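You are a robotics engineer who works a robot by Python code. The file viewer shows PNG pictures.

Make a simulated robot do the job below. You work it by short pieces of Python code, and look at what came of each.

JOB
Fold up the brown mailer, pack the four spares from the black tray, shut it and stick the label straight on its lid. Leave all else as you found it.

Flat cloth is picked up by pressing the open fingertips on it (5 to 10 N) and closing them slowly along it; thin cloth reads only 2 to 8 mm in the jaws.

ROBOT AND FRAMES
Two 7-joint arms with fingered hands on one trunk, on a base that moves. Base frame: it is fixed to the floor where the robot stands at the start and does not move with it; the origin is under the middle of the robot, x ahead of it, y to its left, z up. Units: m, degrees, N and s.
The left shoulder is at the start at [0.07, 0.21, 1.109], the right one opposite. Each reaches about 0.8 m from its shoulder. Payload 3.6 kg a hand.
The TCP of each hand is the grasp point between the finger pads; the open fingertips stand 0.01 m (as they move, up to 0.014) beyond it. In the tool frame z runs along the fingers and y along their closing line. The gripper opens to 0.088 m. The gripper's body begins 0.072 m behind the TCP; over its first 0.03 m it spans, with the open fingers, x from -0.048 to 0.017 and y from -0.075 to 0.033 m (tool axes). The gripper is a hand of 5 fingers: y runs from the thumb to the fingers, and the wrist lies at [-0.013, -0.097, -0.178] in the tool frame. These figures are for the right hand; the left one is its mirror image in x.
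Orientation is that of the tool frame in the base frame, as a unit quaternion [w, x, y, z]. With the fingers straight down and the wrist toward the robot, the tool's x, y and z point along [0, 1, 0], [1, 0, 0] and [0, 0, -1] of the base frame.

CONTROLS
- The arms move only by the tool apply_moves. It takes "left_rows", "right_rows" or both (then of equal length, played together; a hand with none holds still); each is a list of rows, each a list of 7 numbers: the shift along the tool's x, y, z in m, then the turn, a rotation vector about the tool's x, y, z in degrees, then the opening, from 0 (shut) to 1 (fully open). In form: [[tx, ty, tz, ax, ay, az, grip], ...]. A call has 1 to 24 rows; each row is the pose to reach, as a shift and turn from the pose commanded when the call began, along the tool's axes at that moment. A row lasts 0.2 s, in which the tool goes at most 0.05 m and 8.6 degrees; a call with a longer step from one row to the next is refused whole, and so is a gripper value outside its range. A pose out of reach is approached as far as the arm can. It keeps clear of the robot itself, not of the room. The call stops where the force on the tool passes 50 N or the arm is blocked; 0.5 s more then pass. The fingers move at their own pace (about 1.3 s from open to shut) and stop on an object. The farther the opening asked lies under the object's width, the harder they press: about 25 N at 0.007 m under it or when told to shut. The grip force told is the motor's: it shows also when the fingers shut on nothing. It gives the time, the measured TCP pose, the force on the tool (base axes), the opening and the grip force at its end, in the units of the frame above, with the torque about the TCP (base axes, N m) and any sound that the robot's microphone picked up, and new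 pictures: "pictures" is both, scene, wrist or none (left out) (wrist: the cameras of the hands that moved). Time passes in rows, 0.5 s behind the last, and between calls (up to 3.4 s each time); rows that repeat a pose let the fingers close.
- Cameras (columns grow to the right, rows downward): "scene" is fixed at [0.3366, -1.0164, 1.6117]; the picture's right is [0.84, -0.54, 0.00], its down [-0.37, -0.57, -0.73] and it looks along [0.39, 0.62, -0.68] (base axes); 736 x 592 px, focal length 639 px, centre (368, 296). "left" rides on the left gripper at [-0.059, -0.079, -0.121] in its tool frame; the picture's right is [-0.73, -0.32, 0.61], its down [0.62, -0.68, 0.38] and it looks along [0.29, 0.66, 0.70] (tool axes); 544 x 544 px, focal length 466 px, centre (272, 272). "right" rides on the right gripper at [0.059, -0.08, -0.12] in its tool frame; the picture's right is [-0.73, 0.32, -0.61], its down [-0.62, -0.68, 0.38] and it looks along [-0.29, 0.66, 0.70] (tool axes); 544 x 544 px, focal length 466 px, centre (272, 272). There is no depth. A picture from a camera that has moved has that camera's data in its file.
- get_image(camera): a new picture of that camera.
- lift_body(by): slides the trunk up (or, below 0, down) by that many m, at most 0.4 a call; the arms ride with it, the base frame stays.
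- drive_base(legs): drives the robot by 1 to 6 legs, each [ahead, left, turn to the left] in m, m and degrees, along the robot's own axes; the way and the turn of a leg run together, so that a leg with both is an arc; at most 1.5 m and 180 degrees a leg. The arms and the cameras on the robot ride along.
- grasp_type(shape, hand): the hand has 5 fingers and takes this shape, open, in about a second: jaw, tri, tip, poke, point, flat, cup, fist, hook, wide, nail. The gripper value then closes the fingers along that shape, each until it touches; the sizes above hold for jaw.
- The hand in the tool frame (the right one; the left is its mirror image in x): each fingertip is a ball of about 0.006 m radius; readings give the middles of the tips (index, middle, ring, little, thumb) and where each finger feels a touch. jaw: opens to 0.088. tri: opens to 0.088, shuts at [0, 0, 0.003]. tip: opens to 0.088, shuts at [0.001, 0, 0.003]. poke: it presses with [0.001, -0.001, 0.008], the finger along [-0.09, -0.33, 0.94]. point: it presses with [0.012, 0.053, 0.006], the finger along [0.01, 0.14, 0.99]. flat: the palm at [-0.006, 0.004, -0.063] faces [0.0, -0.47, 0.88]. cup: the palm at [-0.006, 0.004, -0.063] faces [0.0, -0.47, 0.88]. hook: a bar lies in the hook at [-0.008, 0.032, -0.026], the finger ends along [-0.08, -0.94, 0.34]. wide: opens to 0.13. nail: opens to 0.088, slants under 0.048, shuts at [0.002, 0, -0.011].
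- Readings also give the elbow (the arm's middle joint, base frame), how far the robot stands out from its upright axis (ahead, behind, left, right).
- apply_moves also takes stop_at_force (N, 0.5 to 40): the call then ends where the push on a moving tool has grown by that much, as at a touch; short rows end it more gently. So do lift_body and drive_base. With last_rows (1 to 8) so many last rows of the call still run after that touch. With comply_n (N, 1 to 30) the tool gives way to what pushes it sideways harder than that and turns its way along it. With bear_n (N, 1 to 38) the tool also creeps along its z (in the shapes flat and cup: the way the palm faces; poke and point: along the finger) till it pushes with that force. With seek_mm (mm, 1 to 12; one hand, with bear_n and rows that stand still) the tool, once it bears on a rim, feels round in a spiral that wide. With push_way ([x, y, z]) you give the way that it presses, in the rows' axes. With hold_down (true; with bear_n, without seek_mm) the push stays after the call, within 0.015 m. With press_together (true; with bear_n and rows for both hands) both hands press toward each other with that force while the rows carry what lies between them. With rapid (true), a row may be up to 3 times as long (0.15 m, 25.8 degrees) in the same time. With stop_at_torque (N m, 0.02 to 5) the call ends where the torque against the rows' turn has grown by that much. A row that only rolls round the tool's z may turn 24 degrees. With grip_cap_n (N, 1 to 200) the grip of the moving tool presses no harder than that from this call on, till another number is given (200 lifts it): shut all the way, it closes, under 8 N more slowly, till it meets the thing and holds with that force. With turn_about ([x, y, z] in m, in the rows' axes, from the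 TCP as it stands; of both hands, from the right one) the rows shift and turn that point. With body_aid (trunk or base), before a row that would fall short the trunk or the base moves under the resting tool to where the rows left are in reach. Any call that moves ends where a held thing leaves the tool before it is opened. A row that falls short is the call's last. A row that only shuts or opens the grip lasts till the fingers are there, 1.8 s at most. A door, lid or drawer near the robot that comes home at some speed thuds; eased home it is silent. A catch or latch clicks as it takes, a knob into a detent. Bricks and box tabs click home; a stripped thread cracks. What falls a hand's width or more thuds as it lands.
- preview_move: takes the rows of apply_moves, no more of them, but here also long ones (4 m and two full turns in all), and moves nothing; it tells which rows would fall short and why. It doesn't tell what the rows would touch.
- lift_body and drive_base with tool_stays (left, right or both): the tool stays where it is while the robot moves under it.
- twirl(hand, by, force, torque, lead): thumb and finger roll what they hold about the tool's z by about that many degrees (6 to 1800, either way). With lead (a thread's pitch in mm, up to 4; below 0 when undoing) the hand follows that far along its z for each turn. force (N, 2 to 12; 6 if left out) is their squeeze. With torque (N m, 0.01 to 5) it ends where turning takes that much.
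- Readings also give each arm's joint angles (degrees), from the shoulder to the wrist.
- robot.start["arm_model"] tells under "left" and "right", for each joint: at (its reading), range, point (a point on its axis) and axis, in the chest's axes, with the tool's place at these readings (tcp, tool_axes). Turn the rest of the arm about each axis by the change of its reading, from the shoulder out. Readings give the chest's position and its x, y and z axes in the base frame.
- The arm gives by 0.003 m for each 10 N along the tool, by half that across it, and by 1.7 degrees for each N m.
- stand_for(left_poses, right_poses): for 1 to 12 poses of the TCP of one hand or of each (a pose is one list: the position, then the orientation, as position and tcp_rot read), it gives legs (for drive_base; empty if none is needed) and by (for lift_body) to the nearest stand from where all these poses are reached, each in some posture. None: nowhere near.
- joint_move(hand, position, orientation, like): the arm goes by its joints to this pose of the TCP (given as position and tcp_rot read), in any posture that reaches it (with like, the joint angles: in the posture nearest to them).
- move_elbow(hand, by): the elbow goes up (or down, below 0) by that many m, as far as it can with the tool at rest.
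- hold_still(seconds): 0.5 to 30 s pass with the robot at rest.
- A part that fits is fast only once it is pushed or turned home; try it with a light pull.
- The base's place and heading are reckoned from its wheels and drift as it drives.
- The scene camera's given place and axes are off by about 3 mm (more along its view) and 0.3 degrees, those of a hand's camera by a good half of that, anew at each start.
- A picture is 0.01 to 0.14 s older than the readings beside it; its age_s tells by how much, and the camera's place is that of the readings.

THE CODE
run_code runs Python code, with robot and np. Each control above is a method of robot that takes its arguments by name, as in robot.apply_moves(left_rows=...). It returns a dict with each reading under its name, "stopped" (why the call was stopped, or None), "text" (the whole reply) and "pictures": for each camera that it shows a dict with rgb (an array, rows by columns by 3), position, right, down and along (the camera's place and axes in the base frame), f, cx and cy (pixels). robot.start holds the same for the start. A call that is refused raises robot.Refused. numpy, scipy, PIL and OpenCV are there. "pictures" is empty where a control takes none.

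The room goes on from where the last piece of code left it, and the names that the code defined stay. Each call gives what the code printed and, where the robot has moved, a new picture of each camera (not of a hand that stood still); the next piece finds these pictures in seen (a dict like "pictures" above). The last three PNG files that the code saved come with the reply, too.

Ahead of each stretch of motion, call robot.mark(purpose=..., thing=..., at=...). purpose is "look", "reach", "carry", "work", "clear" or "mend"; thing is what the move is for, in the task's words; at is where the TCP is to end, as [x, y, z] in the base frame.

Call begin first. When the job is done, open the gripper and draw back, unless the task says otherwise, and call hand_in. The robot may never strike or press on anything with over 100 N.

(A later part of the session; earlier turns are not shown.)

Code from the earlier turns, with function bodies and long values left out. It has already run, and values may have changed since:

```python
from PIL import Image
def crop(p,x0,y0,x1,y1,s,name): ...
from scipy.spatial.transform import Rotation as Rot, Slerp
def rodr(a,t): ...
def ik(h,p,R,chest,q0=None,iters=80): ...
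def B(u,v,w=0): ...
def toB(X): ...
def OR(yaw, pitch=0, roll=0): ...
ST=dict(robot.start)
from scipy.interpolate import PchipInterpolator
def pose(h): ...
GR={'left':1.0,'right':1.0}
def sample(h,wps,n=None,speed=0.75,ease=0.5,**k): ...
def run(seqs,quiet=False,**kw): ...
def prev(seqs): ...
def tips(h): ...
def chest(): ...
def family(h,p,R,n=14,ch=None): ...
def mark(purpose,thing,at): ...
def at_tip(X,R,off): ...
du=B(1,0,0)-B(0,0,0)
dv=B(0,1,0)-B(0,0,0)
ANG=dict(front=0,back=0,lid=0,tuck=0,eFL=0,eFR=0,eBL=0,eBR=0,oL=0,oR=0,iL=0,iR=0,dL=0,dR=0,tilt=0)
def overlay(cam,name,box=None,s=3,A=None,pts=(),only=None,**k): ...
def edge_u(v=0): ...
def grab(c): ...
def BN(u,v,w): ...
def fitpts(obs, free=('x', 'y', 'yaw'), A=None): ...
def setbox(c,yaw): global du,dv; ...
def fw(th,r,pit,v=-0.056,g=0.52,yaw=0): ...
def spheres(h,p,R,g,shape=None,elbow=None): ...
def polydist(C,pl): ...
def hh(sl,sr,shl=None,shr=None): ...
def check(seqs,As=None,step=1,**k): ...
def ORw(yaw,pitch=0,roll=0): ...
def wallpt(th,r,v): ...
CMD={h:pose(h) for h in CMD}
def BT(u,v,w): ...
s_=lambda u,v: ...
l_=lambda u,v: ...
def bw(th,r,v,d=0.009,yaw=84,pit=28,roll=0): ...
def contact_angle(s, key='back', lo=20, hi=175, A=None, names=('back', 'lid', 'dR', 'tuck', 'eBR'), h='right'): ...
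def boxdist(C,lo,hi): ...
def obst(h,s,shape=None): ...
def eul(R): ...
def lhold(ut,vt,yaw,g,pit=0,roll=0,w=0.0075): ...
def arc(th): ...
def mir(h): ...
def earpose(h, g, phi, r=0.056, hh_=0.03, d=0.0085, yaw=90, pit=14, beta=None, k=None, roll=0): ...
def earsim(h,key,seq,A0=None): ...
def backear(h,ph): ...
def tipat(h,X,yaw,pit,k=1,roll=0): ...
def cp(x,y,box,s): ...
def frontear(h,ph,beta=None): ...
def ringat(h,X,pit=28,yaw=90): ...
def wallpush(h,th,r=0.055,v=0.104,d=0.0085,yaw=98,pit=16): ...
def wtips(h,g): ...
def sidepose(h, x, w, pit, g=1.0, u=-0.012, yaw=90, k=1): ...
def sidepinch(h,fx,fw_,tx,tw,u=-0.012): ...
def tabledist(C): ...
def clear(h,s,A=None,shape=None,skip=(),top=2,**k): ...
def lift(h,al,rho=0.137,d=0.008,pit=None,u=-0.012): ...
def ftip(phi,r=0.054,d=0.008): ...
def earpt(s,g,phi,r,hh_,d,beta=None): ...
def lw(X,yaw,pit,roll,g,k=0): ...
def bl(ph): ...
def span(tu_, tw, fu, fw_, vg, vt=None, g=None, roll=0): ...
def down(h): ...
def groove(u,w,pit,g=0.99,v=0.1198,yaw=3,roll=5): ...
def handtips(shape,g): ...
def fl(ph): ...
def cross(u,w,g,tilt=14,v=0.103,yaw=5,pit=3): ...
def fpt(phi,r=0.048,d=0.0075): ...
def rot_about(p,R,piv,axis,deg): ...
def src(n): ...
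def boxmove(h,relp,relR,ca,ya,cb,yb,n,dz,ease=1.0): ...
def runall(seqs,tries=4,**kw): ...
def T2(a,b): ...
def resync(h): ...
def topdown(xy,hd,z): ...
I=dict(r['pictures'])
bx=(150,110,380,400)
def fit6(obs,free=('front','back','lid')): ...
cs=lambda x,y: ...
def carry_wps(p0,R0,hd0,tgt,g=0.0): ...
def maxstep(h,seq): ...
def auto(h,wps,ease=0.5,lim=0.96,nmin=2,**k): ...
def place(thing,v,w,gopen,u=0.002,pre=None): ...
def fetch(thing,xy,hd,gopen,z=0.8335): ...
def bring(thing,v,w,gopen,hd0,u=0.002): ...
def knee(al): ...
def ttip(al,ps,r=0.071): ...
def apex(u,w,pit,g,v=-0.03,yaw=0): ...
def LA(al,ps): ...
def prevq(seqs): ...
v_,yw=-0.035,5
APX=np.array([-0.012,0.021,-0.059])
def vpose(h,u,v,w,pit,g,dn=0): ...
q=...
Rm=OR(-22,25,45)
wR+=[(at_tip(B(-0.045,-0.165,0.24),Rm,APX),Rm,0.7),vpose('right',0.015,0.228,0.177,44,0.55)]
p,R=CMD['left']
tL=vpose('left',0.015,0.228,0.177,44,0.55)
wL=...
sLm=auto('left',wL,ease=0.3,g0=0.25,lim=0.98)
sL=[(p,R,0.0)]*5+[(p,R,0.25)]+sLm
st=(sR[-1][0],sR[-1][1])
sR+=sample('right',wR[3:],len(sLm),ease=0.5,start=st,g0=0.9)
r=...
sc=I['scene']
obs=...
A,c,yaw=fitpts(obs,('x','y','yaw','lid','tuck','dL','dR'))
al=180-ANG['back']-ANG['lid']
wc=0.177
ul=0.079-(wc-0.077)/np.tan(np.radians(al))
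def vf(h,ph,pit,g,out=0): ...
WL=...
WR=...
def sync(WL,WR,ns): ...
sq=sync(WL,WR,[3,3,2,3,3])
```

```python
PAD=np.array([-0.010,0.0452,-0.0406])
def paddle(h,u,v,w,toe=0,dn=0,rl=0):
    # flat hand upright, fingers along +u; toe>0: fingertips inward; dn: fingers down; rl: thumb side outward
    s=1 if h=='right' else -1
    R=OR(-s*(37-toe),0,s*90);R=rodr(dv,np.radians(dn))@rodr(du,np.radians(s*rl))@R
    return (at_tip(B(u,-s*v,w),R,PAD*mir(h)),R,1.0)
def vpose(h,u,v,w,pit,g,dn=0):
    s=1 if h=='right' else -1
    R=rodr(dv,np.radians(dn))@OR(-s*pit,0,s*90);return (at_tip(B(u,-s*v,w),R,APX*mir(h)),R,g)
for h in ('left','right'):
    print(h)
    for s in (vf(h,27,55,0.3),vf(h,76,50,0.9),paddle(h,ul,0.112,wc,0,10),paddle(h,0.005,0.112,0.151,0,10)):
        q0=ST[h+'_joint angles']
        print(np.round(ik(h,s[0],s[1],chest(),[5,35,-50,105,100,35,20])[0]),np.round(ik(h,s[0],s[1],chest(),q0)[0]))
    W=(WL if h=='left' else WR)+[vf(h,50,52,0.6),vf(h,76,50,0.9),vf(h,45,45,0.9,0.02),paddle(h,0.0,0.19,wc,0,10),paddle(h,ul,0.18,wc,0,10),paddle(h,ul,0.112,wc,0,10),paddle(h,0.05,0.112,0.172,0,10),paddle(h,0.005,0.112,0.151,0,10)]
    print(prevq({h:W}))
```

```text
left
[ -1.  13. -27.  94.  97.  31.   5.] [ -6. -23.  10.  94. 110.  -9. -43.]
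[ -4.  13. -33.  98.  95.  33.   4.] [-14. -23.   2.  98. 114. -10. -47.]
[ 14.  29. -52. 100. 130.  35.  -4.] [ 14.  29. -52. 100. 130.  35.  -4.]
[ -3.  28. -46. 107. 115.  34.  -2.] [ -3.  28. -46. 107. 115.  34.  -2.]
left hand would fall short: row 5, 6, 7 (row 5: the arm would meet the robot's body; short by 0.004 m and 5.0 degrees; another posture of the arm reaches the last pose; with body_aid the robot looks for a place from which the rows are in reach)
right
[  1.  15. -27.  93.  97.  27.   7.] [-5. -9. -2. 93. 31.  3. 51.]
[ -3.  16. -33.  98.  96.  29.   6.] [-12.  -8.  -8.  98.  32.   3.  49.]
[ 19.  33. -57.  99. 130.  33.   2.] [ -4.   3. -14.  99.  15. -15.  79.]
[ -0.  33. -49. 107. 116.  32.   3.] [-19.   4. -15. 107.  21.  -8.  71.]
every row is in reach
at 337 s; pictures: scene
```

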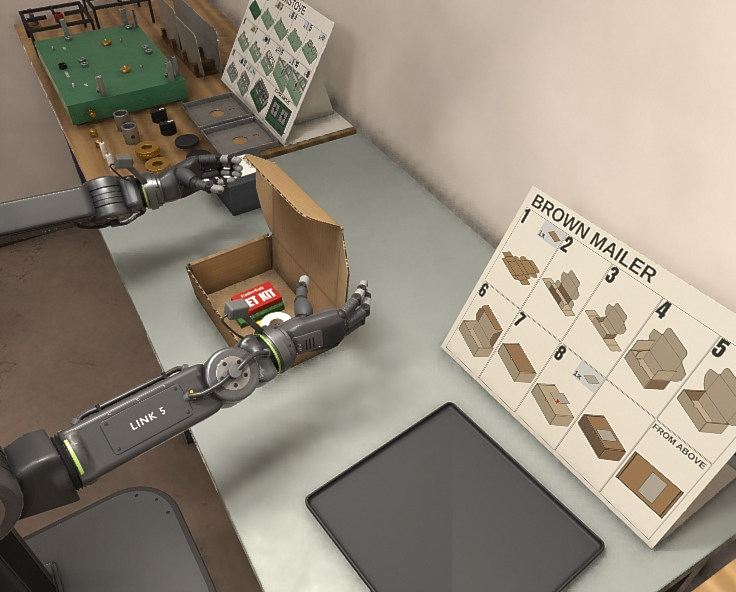

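```python
def vf(h,ph,pit,g,out=0,dn=0): f=np.radians(ph);return vpose(h,ul-0.068*np.sin(f),0.111+0.068*np.cos(f)+out,wc,pit,g,dn)
h='left'
for dn in (-10,-6,6,10):
    W=[vpose('left',0.066,0.224,wc,40,0.5,dn),vf(h,0,29,0.3,0.02,dn),vf(h,1,31,0.3,0.0,dn),vf(h,12,45,0.3,-0.001,dn),vf(h,27,55,0.3,-0.001,dn),vf(h,50,52,0.6,0,dn),vf(h,76,50,0.9,0,dn)]
    print(dn,prevq({h:sync(W,W,[3,3,2,3,3,3,3])['left']})[:150])
for pmin,pmax in ((36,50),(40,50),(44,52)):
    W=[vpose('left',0.066,0.224,wc,42,0.5),vf(h,0,pmin,0.45,0.02),vf(h,1,pmin,0.45,0.0),vf(h,12,45,0.3,-0.001),vf(h,27,pmax,0.3,-0.001),vf(h,50,pmax,0.6,0),vf(h,76,50,0.9,0)]
    print(pmin,prevq({h:sync(W,W,[3,3,2,3,3,3,3])['left']})[:150])
```

```text
-10 left hand would fall short: row 13, 14, 15, 16, 17, 18, 19, 20 (row 13: the arm would meet the robot's body; short by 0.003 m and 5.0 degrees; another
-6 left hand would fall short: row 13, 14, 15, 16, 17, 18, 19, 20 (row 13: the arm would meet the robot's body; short by 0.003 m and 5.0 degrees; another
6 every row is in reach
10 every row is in reach
36 left hand would fall short: row 16, 17, 18, 19, 20 (row 16: the arm would meet the robot's body; short by 0.01 m and 0.0 degrees; another posture of t
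40 left hand would fall short: row 16, 17, 18, 19, 20 (row 16: the arm would meet the robot's body; short by 0.01 m and 0.0 degrees; another posture of t
44 left hand would fall short: row 14, 15, 16, 17, 18, 19, 20 (row 14: the arm would meet the robot's body; short by 0.003 m and 2.0 degrees; another pos
at 337 s; pictures: scene
```

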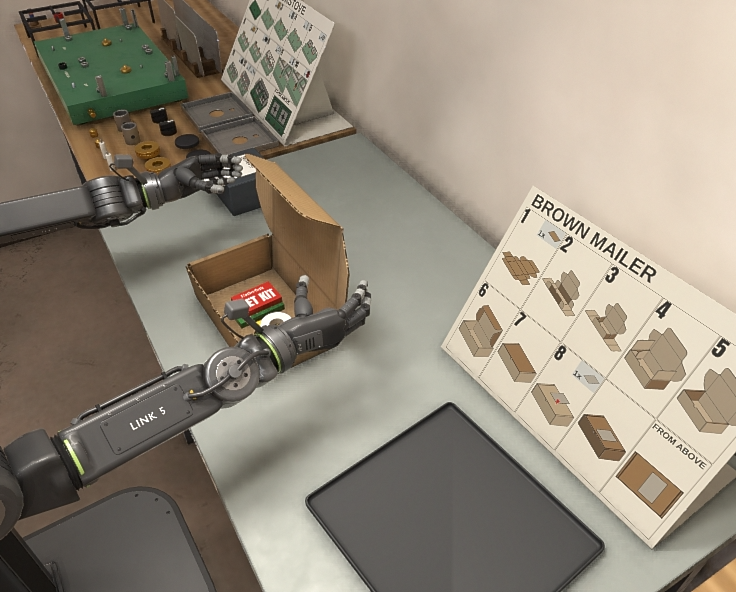

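```python
dn=6
WL=[vpose('left',0.066,0.224,wc,40,0.5,dn),vf('left',2,29,0.3,0.02,dn),vf('left',3,31,0.3,0.0,dn),vf('left',13,45,0.3,-0.001,dn),vf('left',28,55,0.3,-0.001,dn)]
WR=[vpose('right',0.045,0.222,wc,44,0.55,dn),vf('right',25,44,0.55,0.02,dn),vf('right',27,44,0.55,0.0,dn),vf('right',45,45,0.55,-0.001,dn),vf('right',52,46,0.6,-0.001,dn)]
sq=sync(WL,WR,[3,3,2,3,3]);print(prevq(sq))
mark('work','side flaps of the lid',WR[-1][0])
r=runall(sq,pictures='both')
I.update(r['pictures']);A=dict(dL=28,dR=52)
overlay(I['scene'],'o1.png',bx,3.7,A=A);overlay(I['right'],'o2.png',None,2,A=A);overlay(I['left'],'o3.png',None,2,A=A)
```

```text
every row is in reach
t 340.8 stopped: None
  left B [0.0941 0.1211 0.1854] cmd-meas [ 0.0012 -0.0021 -0.0003] ang 0.4 F [0.7, 3.2, 0.1] T [0.1, -0.03, -0.17] w 0.0389 gf 0.2 
    q [-4.5, 6.5, -19.3, 98.6, 113.6, 24.7, -18.5] elbow [0.2199, -0.0174, 1.0346]
  right B [ 0.0667 -0.0975  0.187 ] cmd-meas [-0.0016  0.0016 -0.001 ] ang 0.5 F [0.0, -1.8, -0.5] T [-0.09, 0.0, 0.06] w 0.0796 gf 0.0 
    q [-7.1, 10.6, -18.7, 102.4, -46.4, -14.3, 144.9] elbow [0.2102, -0.5118, 1.0355]
  | left_touch: [-, -, -, [0.0401, 0.021, -0.0435], [-0.0005, -0.0227, 0.0068]]
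  | right_touch: [-, -, -, [-0.0408, 0.0139, -0.0607], -]
  | left joints allow a turn about the tool's z of: [0.0, -40.0]
  | right joints allow a turn about the tool's z of: [140.0, -10.0]
at 341 s; pictures: scene, right, left, o1.png, o2.png, o3.png
```

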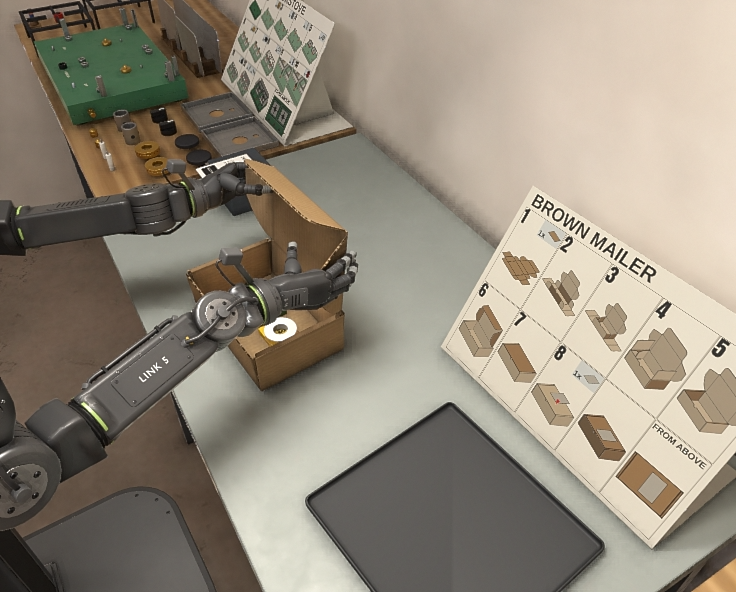

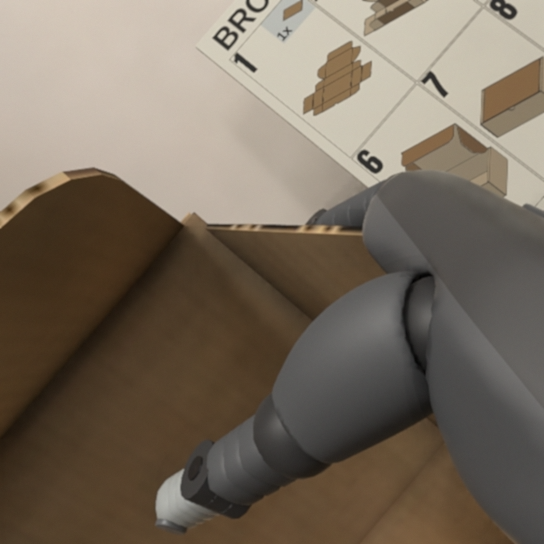

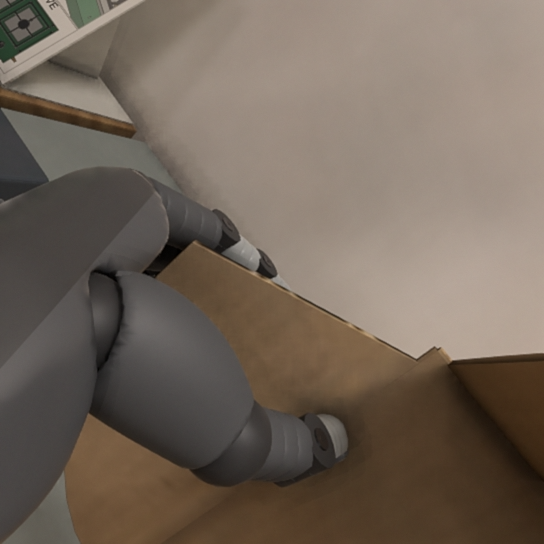

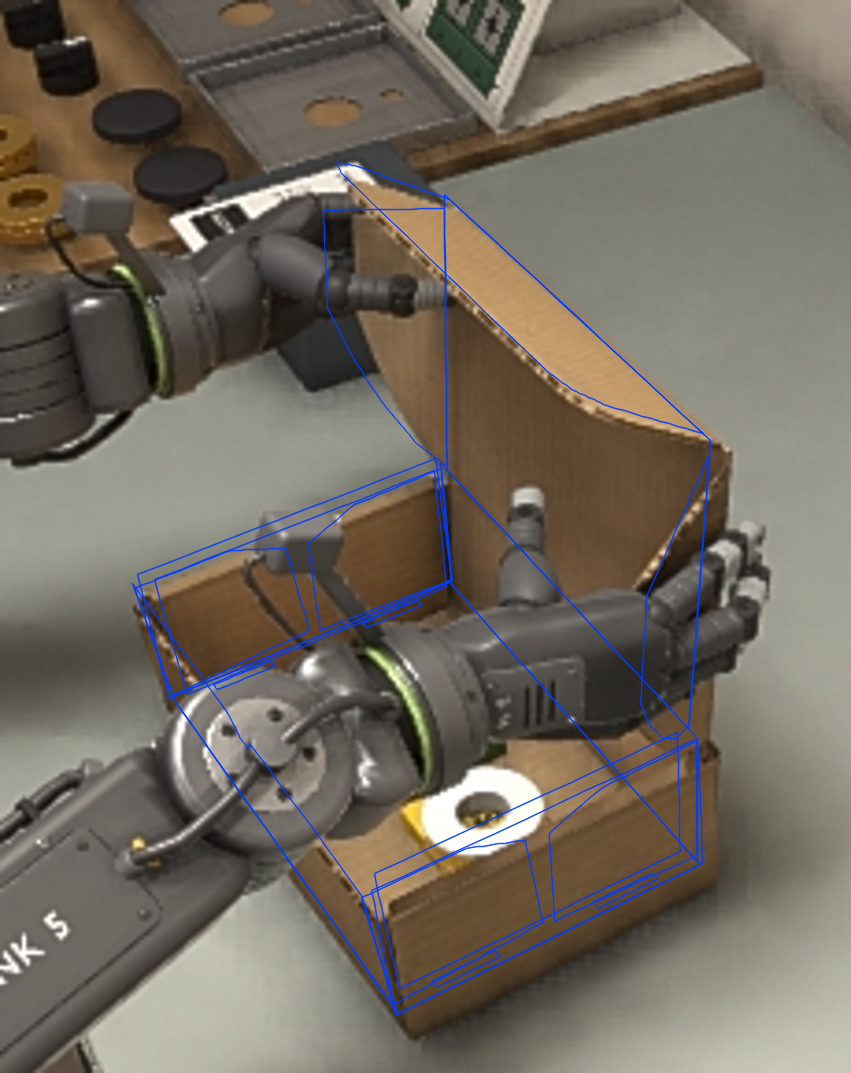

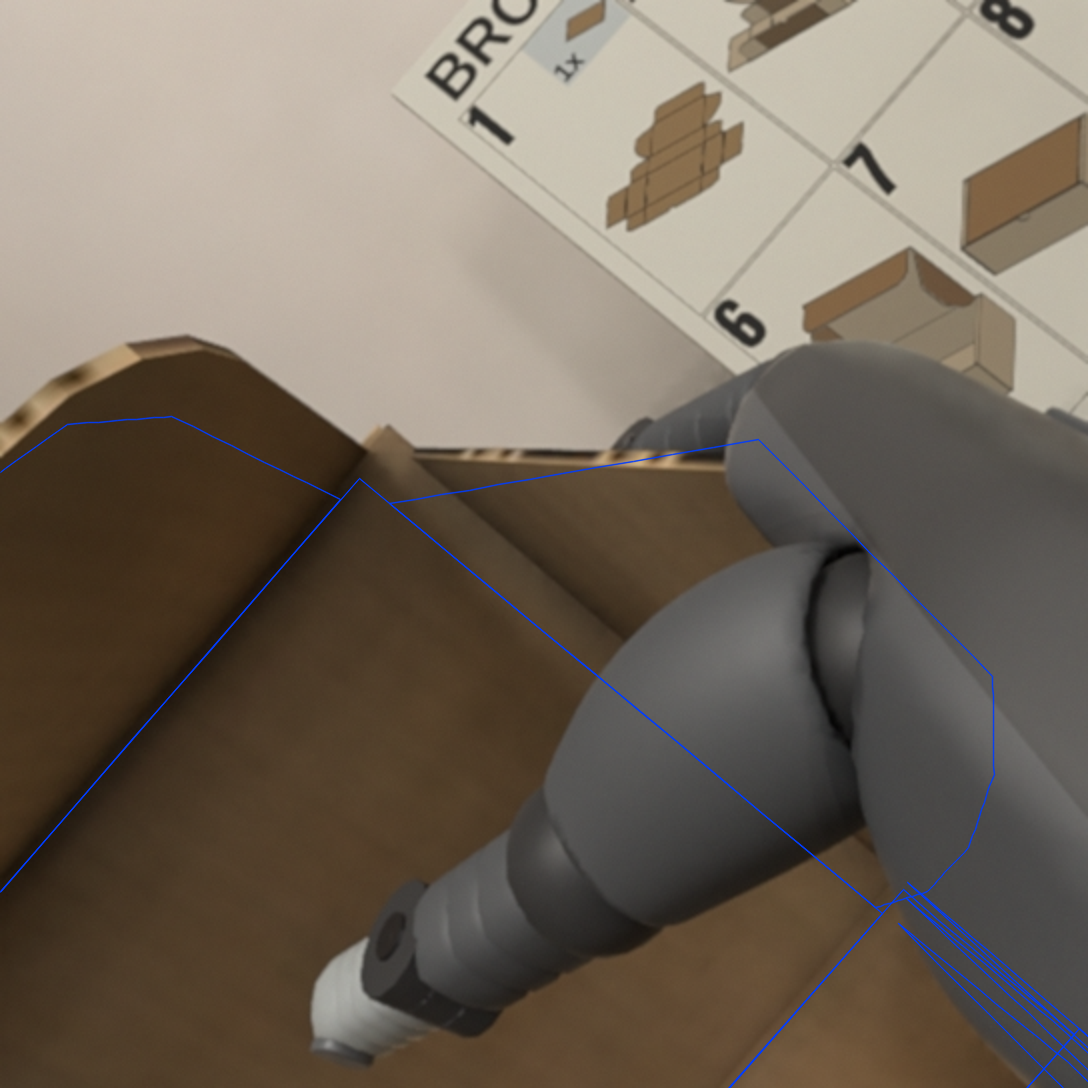

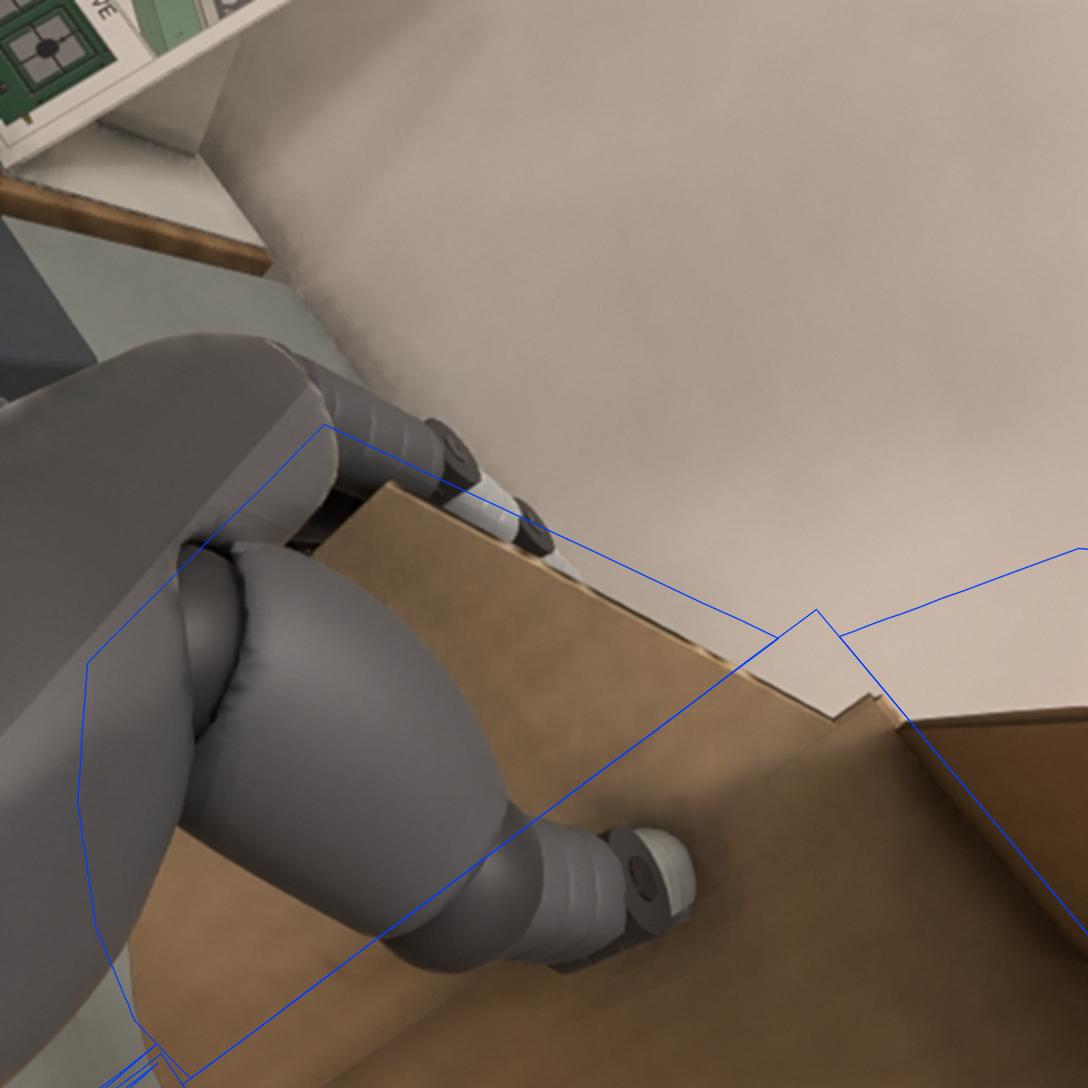

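```python
sc=I['scene']
obs=[(sc,'lid',1,*cs(727,452)),(sc,'oR',0,*cs(415,1037)),(sc,'oR',3,*cs(717,880)),(sc,'oR',1,*cs(393,908)),(sc,'front',6,*cs(137,606)),(sc,'tuck',3,*cs(582,405)),
(I['left'],'dL',5,194.5,241),(I['left'],'lid',2,438,349),(I['right'],'lid',1,191,216),(I['right'],'tuck',3,62,177)]
A,c,yaw=fitpts(obs,('x','y','yaw','lid','tuck','dL'))
print(toB(c));setbox(c,yaw);ANG.update(A);al=180-ANG['back']-ANG['lid'];print(al)
for h,t in (('left',(0.0401,0.021,-0.0435)),('right',(-0.0408,0.0139,-0.0607))):
    p,R=pose(h);print(h,toB(p+R@np.array(t)),toB(p+R@(APX*mir(h))),[toB(x_).round(3).tolist() for x_ in tips(h)])
ANG['dR']=72
overlay(I['scene'],'o1.png',bx,3.7);overlay(I['right'],'o2.png',None,2);overlay(I['left'],'o3.png',None,2)
```

```text
{'x': np.float64(0.6056), 'y': np.float64(-0.2798), 'yaw': np.float64(6.6374), 'lid': np.float64(-8.1228), 'tuck': np.float64(64.7757), 'dL': np.float64(8.98)} res [ 9.  -1.1  6.4  4.7  3.9  0.1  6.7  5.9 -2.2  6.7  4.5 -4.1  0.6  0.9 -1.7  2.6 11.  -8.7 -7.9 10.9]
[-0.0048 -0.023   0.    ]
100.12276650023007
left [0.087  0.1798 0.148 ] [0.0782 0.1895 0.1773] [[0.129, 0.153, 0.189], [0.128, 0.152, 0.175], [0.125, 0.155, 0.161], [0.117, 0.163, 0.149], [0.095, 0.113, 0.186]]
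right [ 0.0222 -0.129   0.1505] [ 0.0312 -0.1336  0.1784] [[0.097, -0.113, 0.188], [0.094, -0.113, 0.174], [0.091, -0.115, 0.161], [0.078, -0.125, 0.149], [0.039, -0.043, 0.19]]
at 341 s; pictures: o1.png, o2.png, o3.png
```

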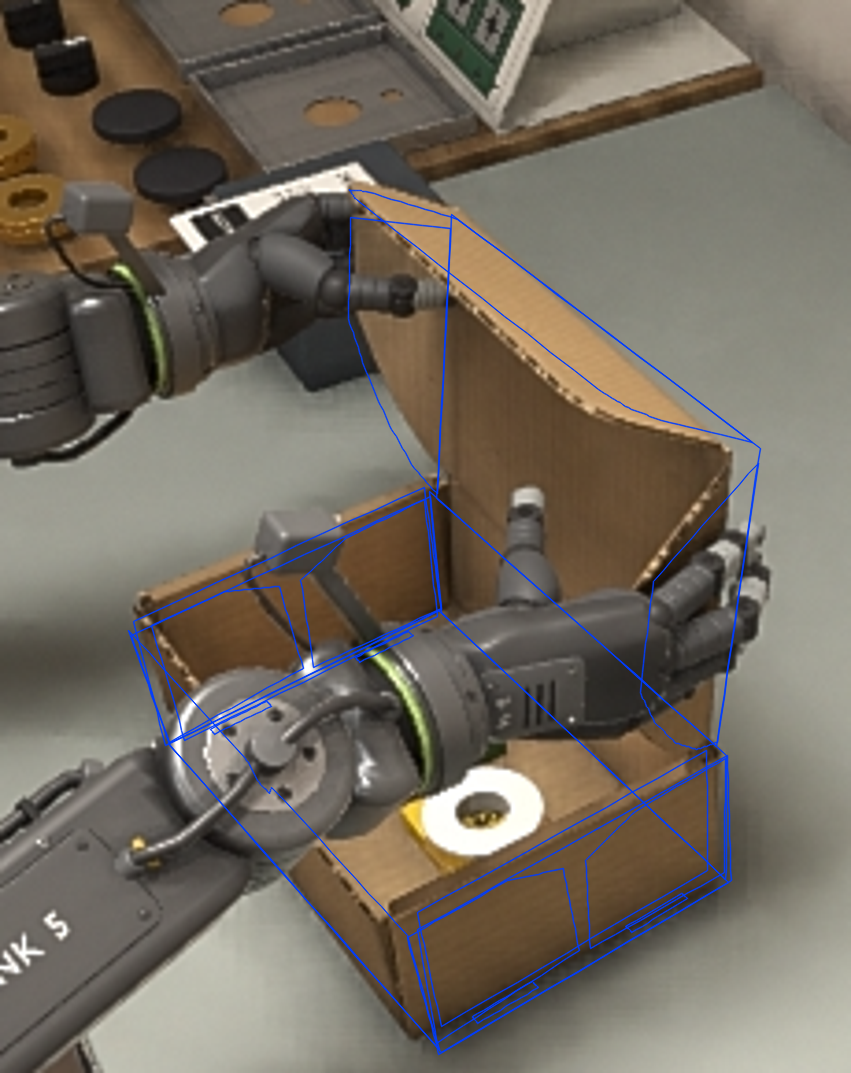

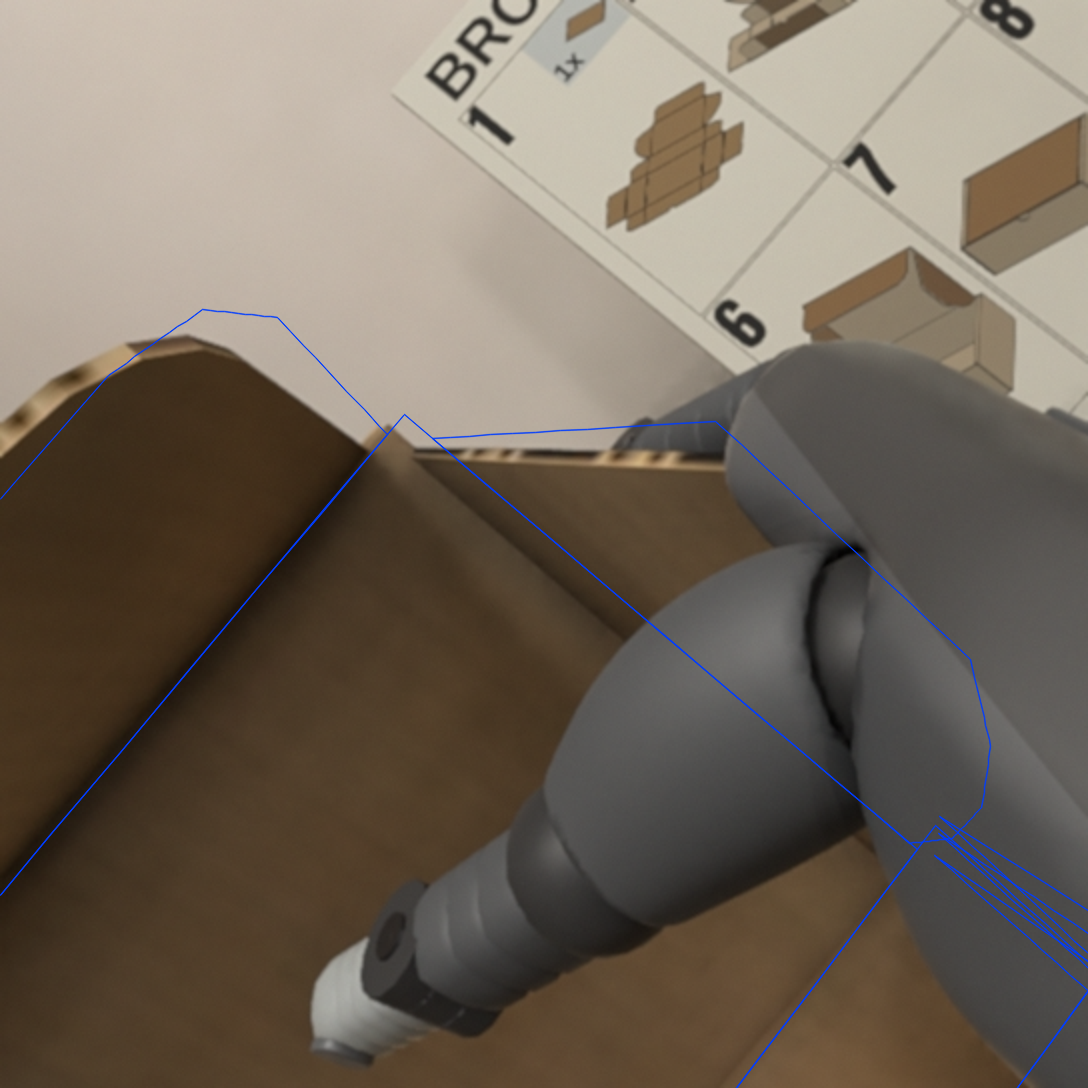

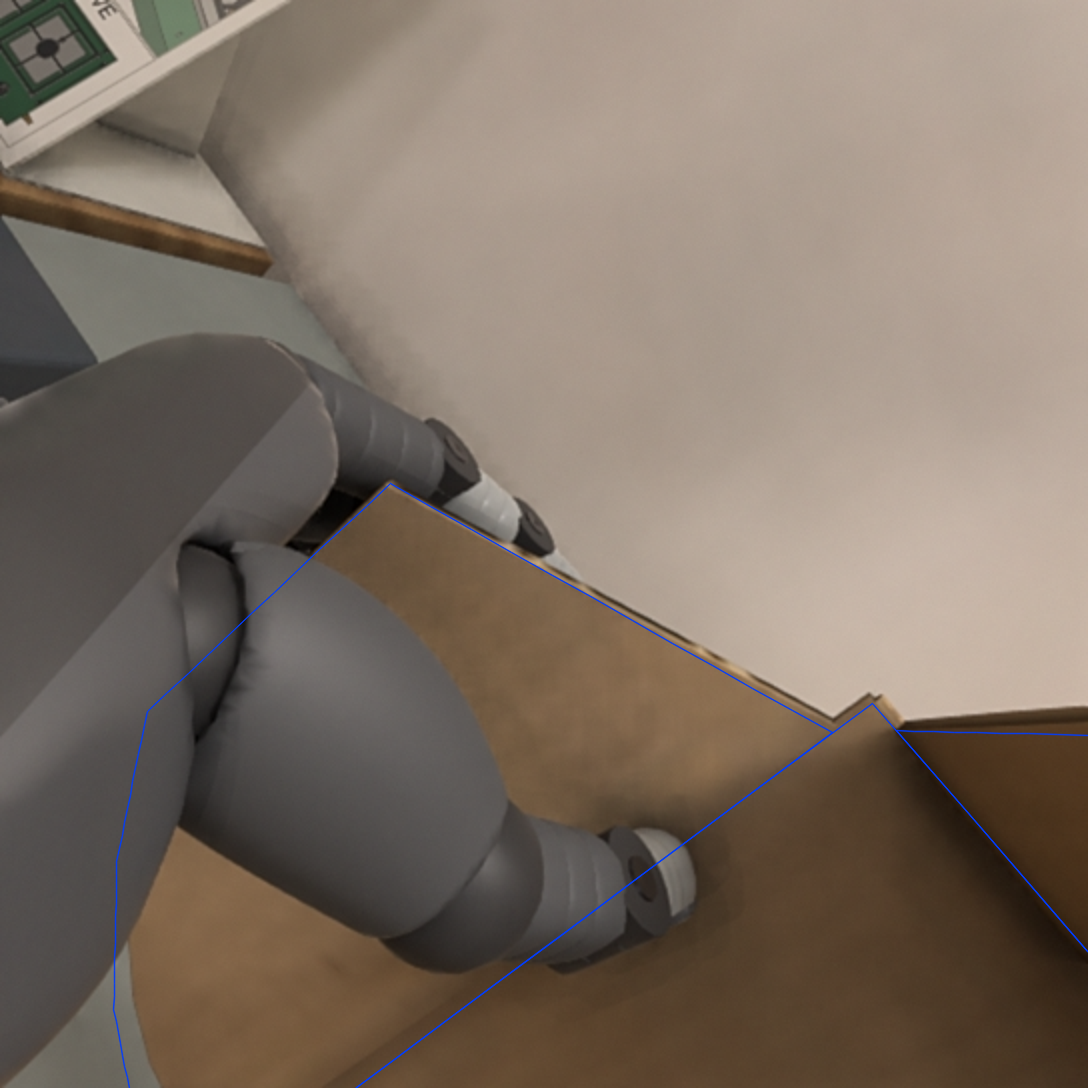

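```python
obs+=[(sc,'oR',2,*cs(716,750)),(sc,'back',2,*cs(445,477)),(I['left'],'dL',6,417,359),(I['right'],'dR',6,207,227)]
x=fit6(obs,('lid','tuck','dL'))
def setfit(x,free):
    ANG.update(dict(zip(free,x[6:])));setbox([x[0],x[1],0.8205],x[3])
setfit(x,('lid','tuck','dL'))
for h,t in (('left',(0.0401,0.021,-0.0435)),('right',(-0.0408,0.0139,-0.0607))):
    p,R=pose(h);print(h,toB(p+R@np.array(t)),toB(p+R@(APX*mir(h))),[toB(x_).round(3).tolist() for x_ in tips(h)],eul(R))
```

```text
[ 0.598  -0.2795  0.8292  7.5986  0.5759  5.2804 -3.7152 65.3451 13.8878] res [10.4 -2.   2.6  0.4  0.2  0.7  7.1 -0.9 -5.1 -0.2  6.6 -4.9 -3.3 -2.8  1.2 -3.   8.6 -6.6 -5.7  8.9  3.   0.5 -6.3  3.   1.9  2.1  6.4 -5.8]
left [0.0975 0.177  0.148 ] [0.0888 0.1868 0.1773] [[0.139, 0.149, 0.189], [0.138, 0.148, 0.175], [0.135, 0.151, 0.161], [0.128, 0.159, 0.149], [0.105, 0.11, 0.186]] [ 49.   -3.3 -85.1]
right [ 0.0275 -0.1307  0.1505] [ 0.0364 -0.1354  0.1784] [[0.102, -0.116, 0.188], [0.1, -0.116, 0.174], [0.096, -0.118, 0.161], [0.083, -0.127, 0.149], [0.045, -0.044, 0.19]] [-52.2  -4.2  85.2]
at 341 s; pictures: none, as the robot has not moved
```

```python
for c_ in ('scene','left','right'): I[c_]=grab(c_)
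crop(I['scene'],170,140,370,400,4.2,'o1.png')
Image.fromarray(I['right']['rgb']).resize((1088,1088),Image.BICUBIC).save('o2.png')
Image.fromarray(I['left']['rgb']).resize((1088,1088),Image.BICUBIC).save('o3.png')
```

```text
at 341 s; pictures: o1.png, o2.png, o3.png
```

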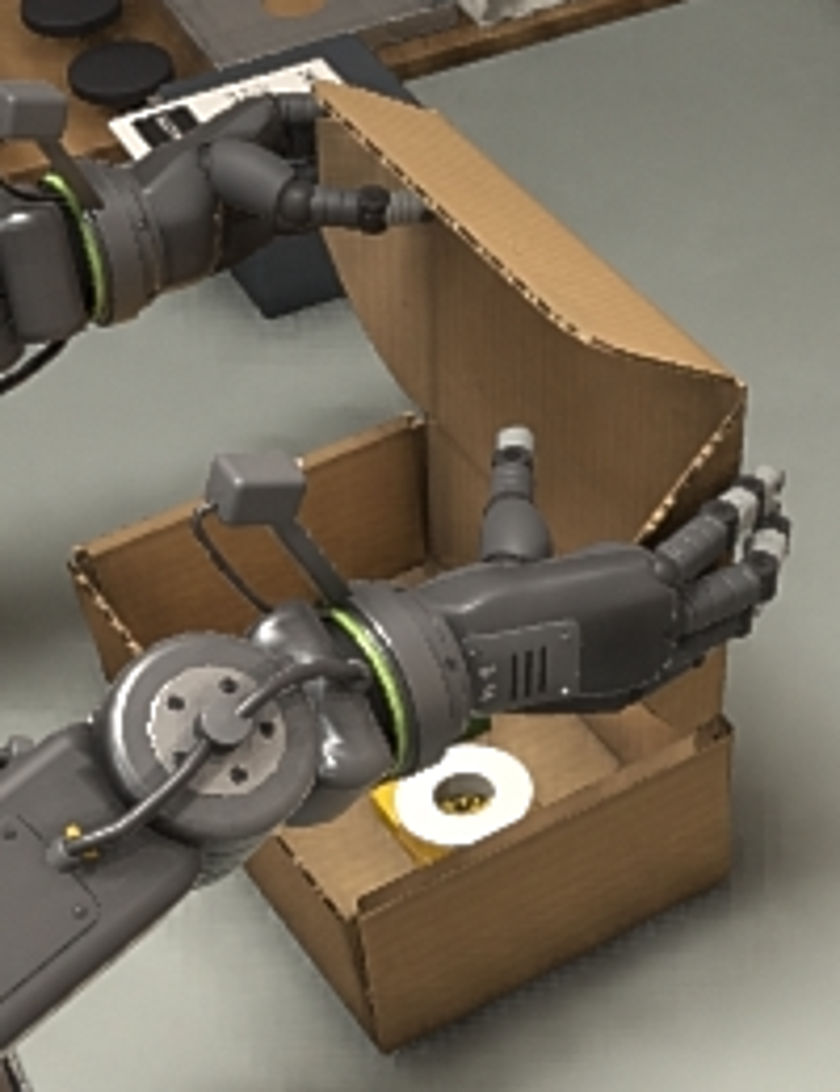

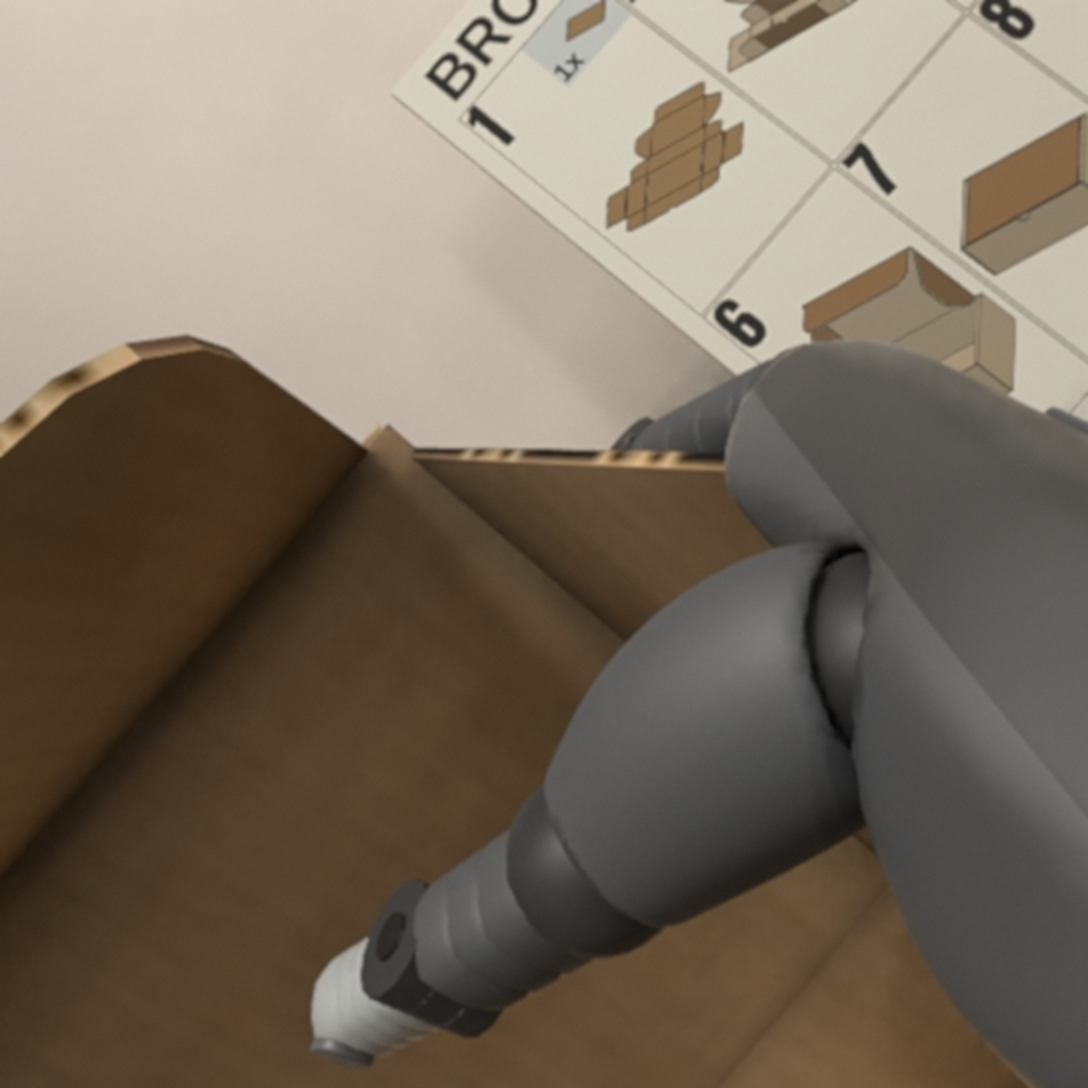

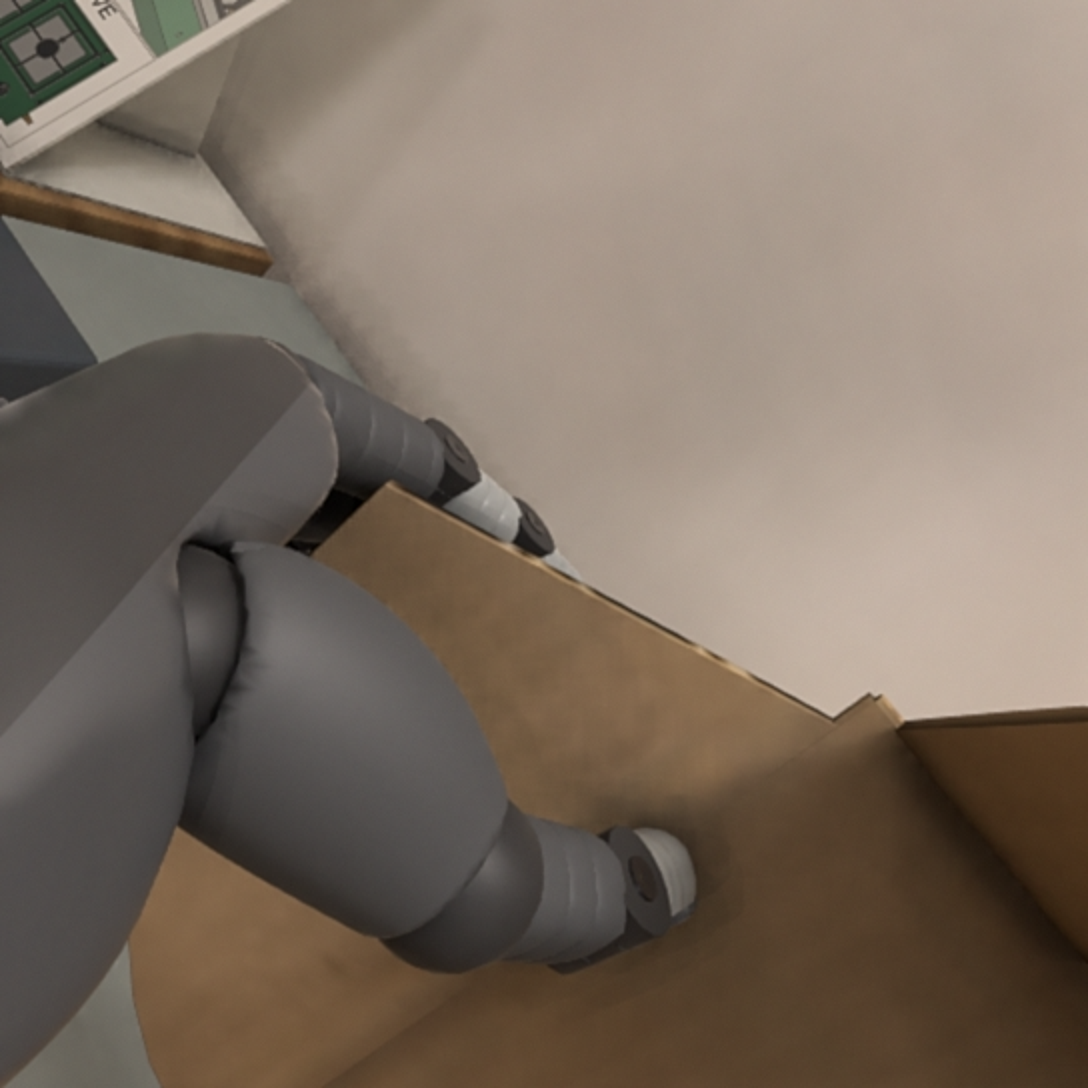

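```python
sc=I['scene'];c2=lambda x,y:cp(x,y,(170,140),4.2)
obs=[(sc,'oR',0,*c2(386,1050)),(sc,'oR',3,*c2(730,870)),(sc,'oR',1,*c2(362,905)),(sc,'oR',2,*c2(728,728)),(sc,'front',6,*c2(72,556)),(sc,'oL',2,*c2(412,415)),(sc,'lid',1,*c2(740,382)),(sc,'lid',2,*c2(436,112)),
(I['left'],'dL',5,194.5,241),(I['left'],'lid',2,438,349),(I['right'],'lid',1,191,216)]
x=fit6(obs,('lid','dL'))
setfit(x,('lid','dL'));ANG['tuck']=60
for h,t in (('left',(0.0401,0.021,-0.0435)),('right',(-0.0408,0.0139,-0.0607))):
    p,R=pose(h);print(h,toB(p+R@np.array(t)),toB(p+R@(APX*mir(h))),[toB(x_).round(3).tolist() for x_ in tips(h)],eul(R))
```

```text
[ 0.6064 -0.275   0.8237  3.0881 -0.8823  1.5077 -2.2937 11.5475] res [-0.5  0.1  0.8  1.3 -0.  -0.4  0.7  0.4  0.2  0.6  1.5  0.6  0.2  0.9 -2.9  0.5 -1.8 -3.2 -3.7 -3.4  6.1 -8.5]
left [0.0747 0.18   0.148 ] [0.0652 0.1892 0.1773] [[0.118, 0.156, 0.189], [0.117, 0.155, 0.175], [0.114, 0.157, 0.161], [0.106, 0.165, 0.149], [0.087, 0.114, 0.186]] [ 53.5  -3.3 -85.1]
right [ 0.0291 -0.1322  0.1505] [ 0.0383 -0.1362  0.1784] [[0.102, -0.111, 0.188], [0.1, -0.112, 0.174], [0.096, -0.114, 0.161], [0.084, -0.125, 0.149], [0.04, -0.045, 0.19]] [-47.7  -4.2  85.2]
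at 341 s; pictures: none, as the robot has not moved
```

```python
WL=[vpose('left',0.058,0.174,wc,61,0.3,dn),vpose('left',0.046,0.157,wc,58,0.5,dn),vpose('left',0.028,0.135,wc,50,0.85,dn)]
WR=[vpose('right',0.036,0.134,wc,48,0.68,dn),vpose('right',0.031,0.127,wc,49,0.78,dn),vpose('right',0.027,0.119,wc,50,0.88,dn)]
sq=sync(WL,WR,[3,3,4]);pv=prevq(sq);print(pv,[hh(a,b_)[0] for a,b_ in zip(sq['left'],sq['right'])])
if 'every row' in pv:
    mark('work','side flaps of the lid',WL[-1][0])
    r=runall(sq,pictures='both')
    I.update(r['pictures']);A=dict(dL=76,dR=82)
    overlay(I['scene'],'o1.png',bx,3.7,A=A);overlay(I['right'],'o2.png',None,2,A=A);overlay(I['left'],'o3.png',None,2,A=A)
```

```text
every row is in reach [149, 145, 140, 129, 116, 101, 86, 71, 57, 45]
t 343.4 stopped: None
  left B [0.0611 0.0819 0.1861] cmd-meas [-0.0003 -0.0009 -0.0005] ang 0.3 F [0.1, 1.6, 1.2] T [0.12, 0.0, -0.01] w 0.1119 gf 0.0 
    q [-3.2, 13.6, -35.7, 102.1, 110.6, 37.7, -9.4] elbow [0.2249, 0.0089, 1.0373]
  right B [ 0.0607 -0.0672  0.1856] cmd-meas [-0.001   0.0021  0.    ] ang 0.5 F [-0.1, -2.1, 1.0] T [0.01, -0.05, 0.05] w 0.1175 gf 0.0 
    q [-9.7, 4.7, -17.5, 103.1, -51.5, -14.7, 143.8] elbow [0.194, -0.4783, 1.0332]
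  | left_touch: [-, -, -, [0.0391, 0.0289, -0.0485], -]
  | right_touch: [[0.0039, 0.0582, -0.0104], -, -, [-0.0396, 0.016, -0.0599], -]
  | left joints allow a turn about the tool's z of: [320.0, -40.0]
  | right joints allow a turn about the tool's z of: [140.0, -10.0]
at 344 s; pictures: scene, right, left, o1.png, o2.png, o3.png
```

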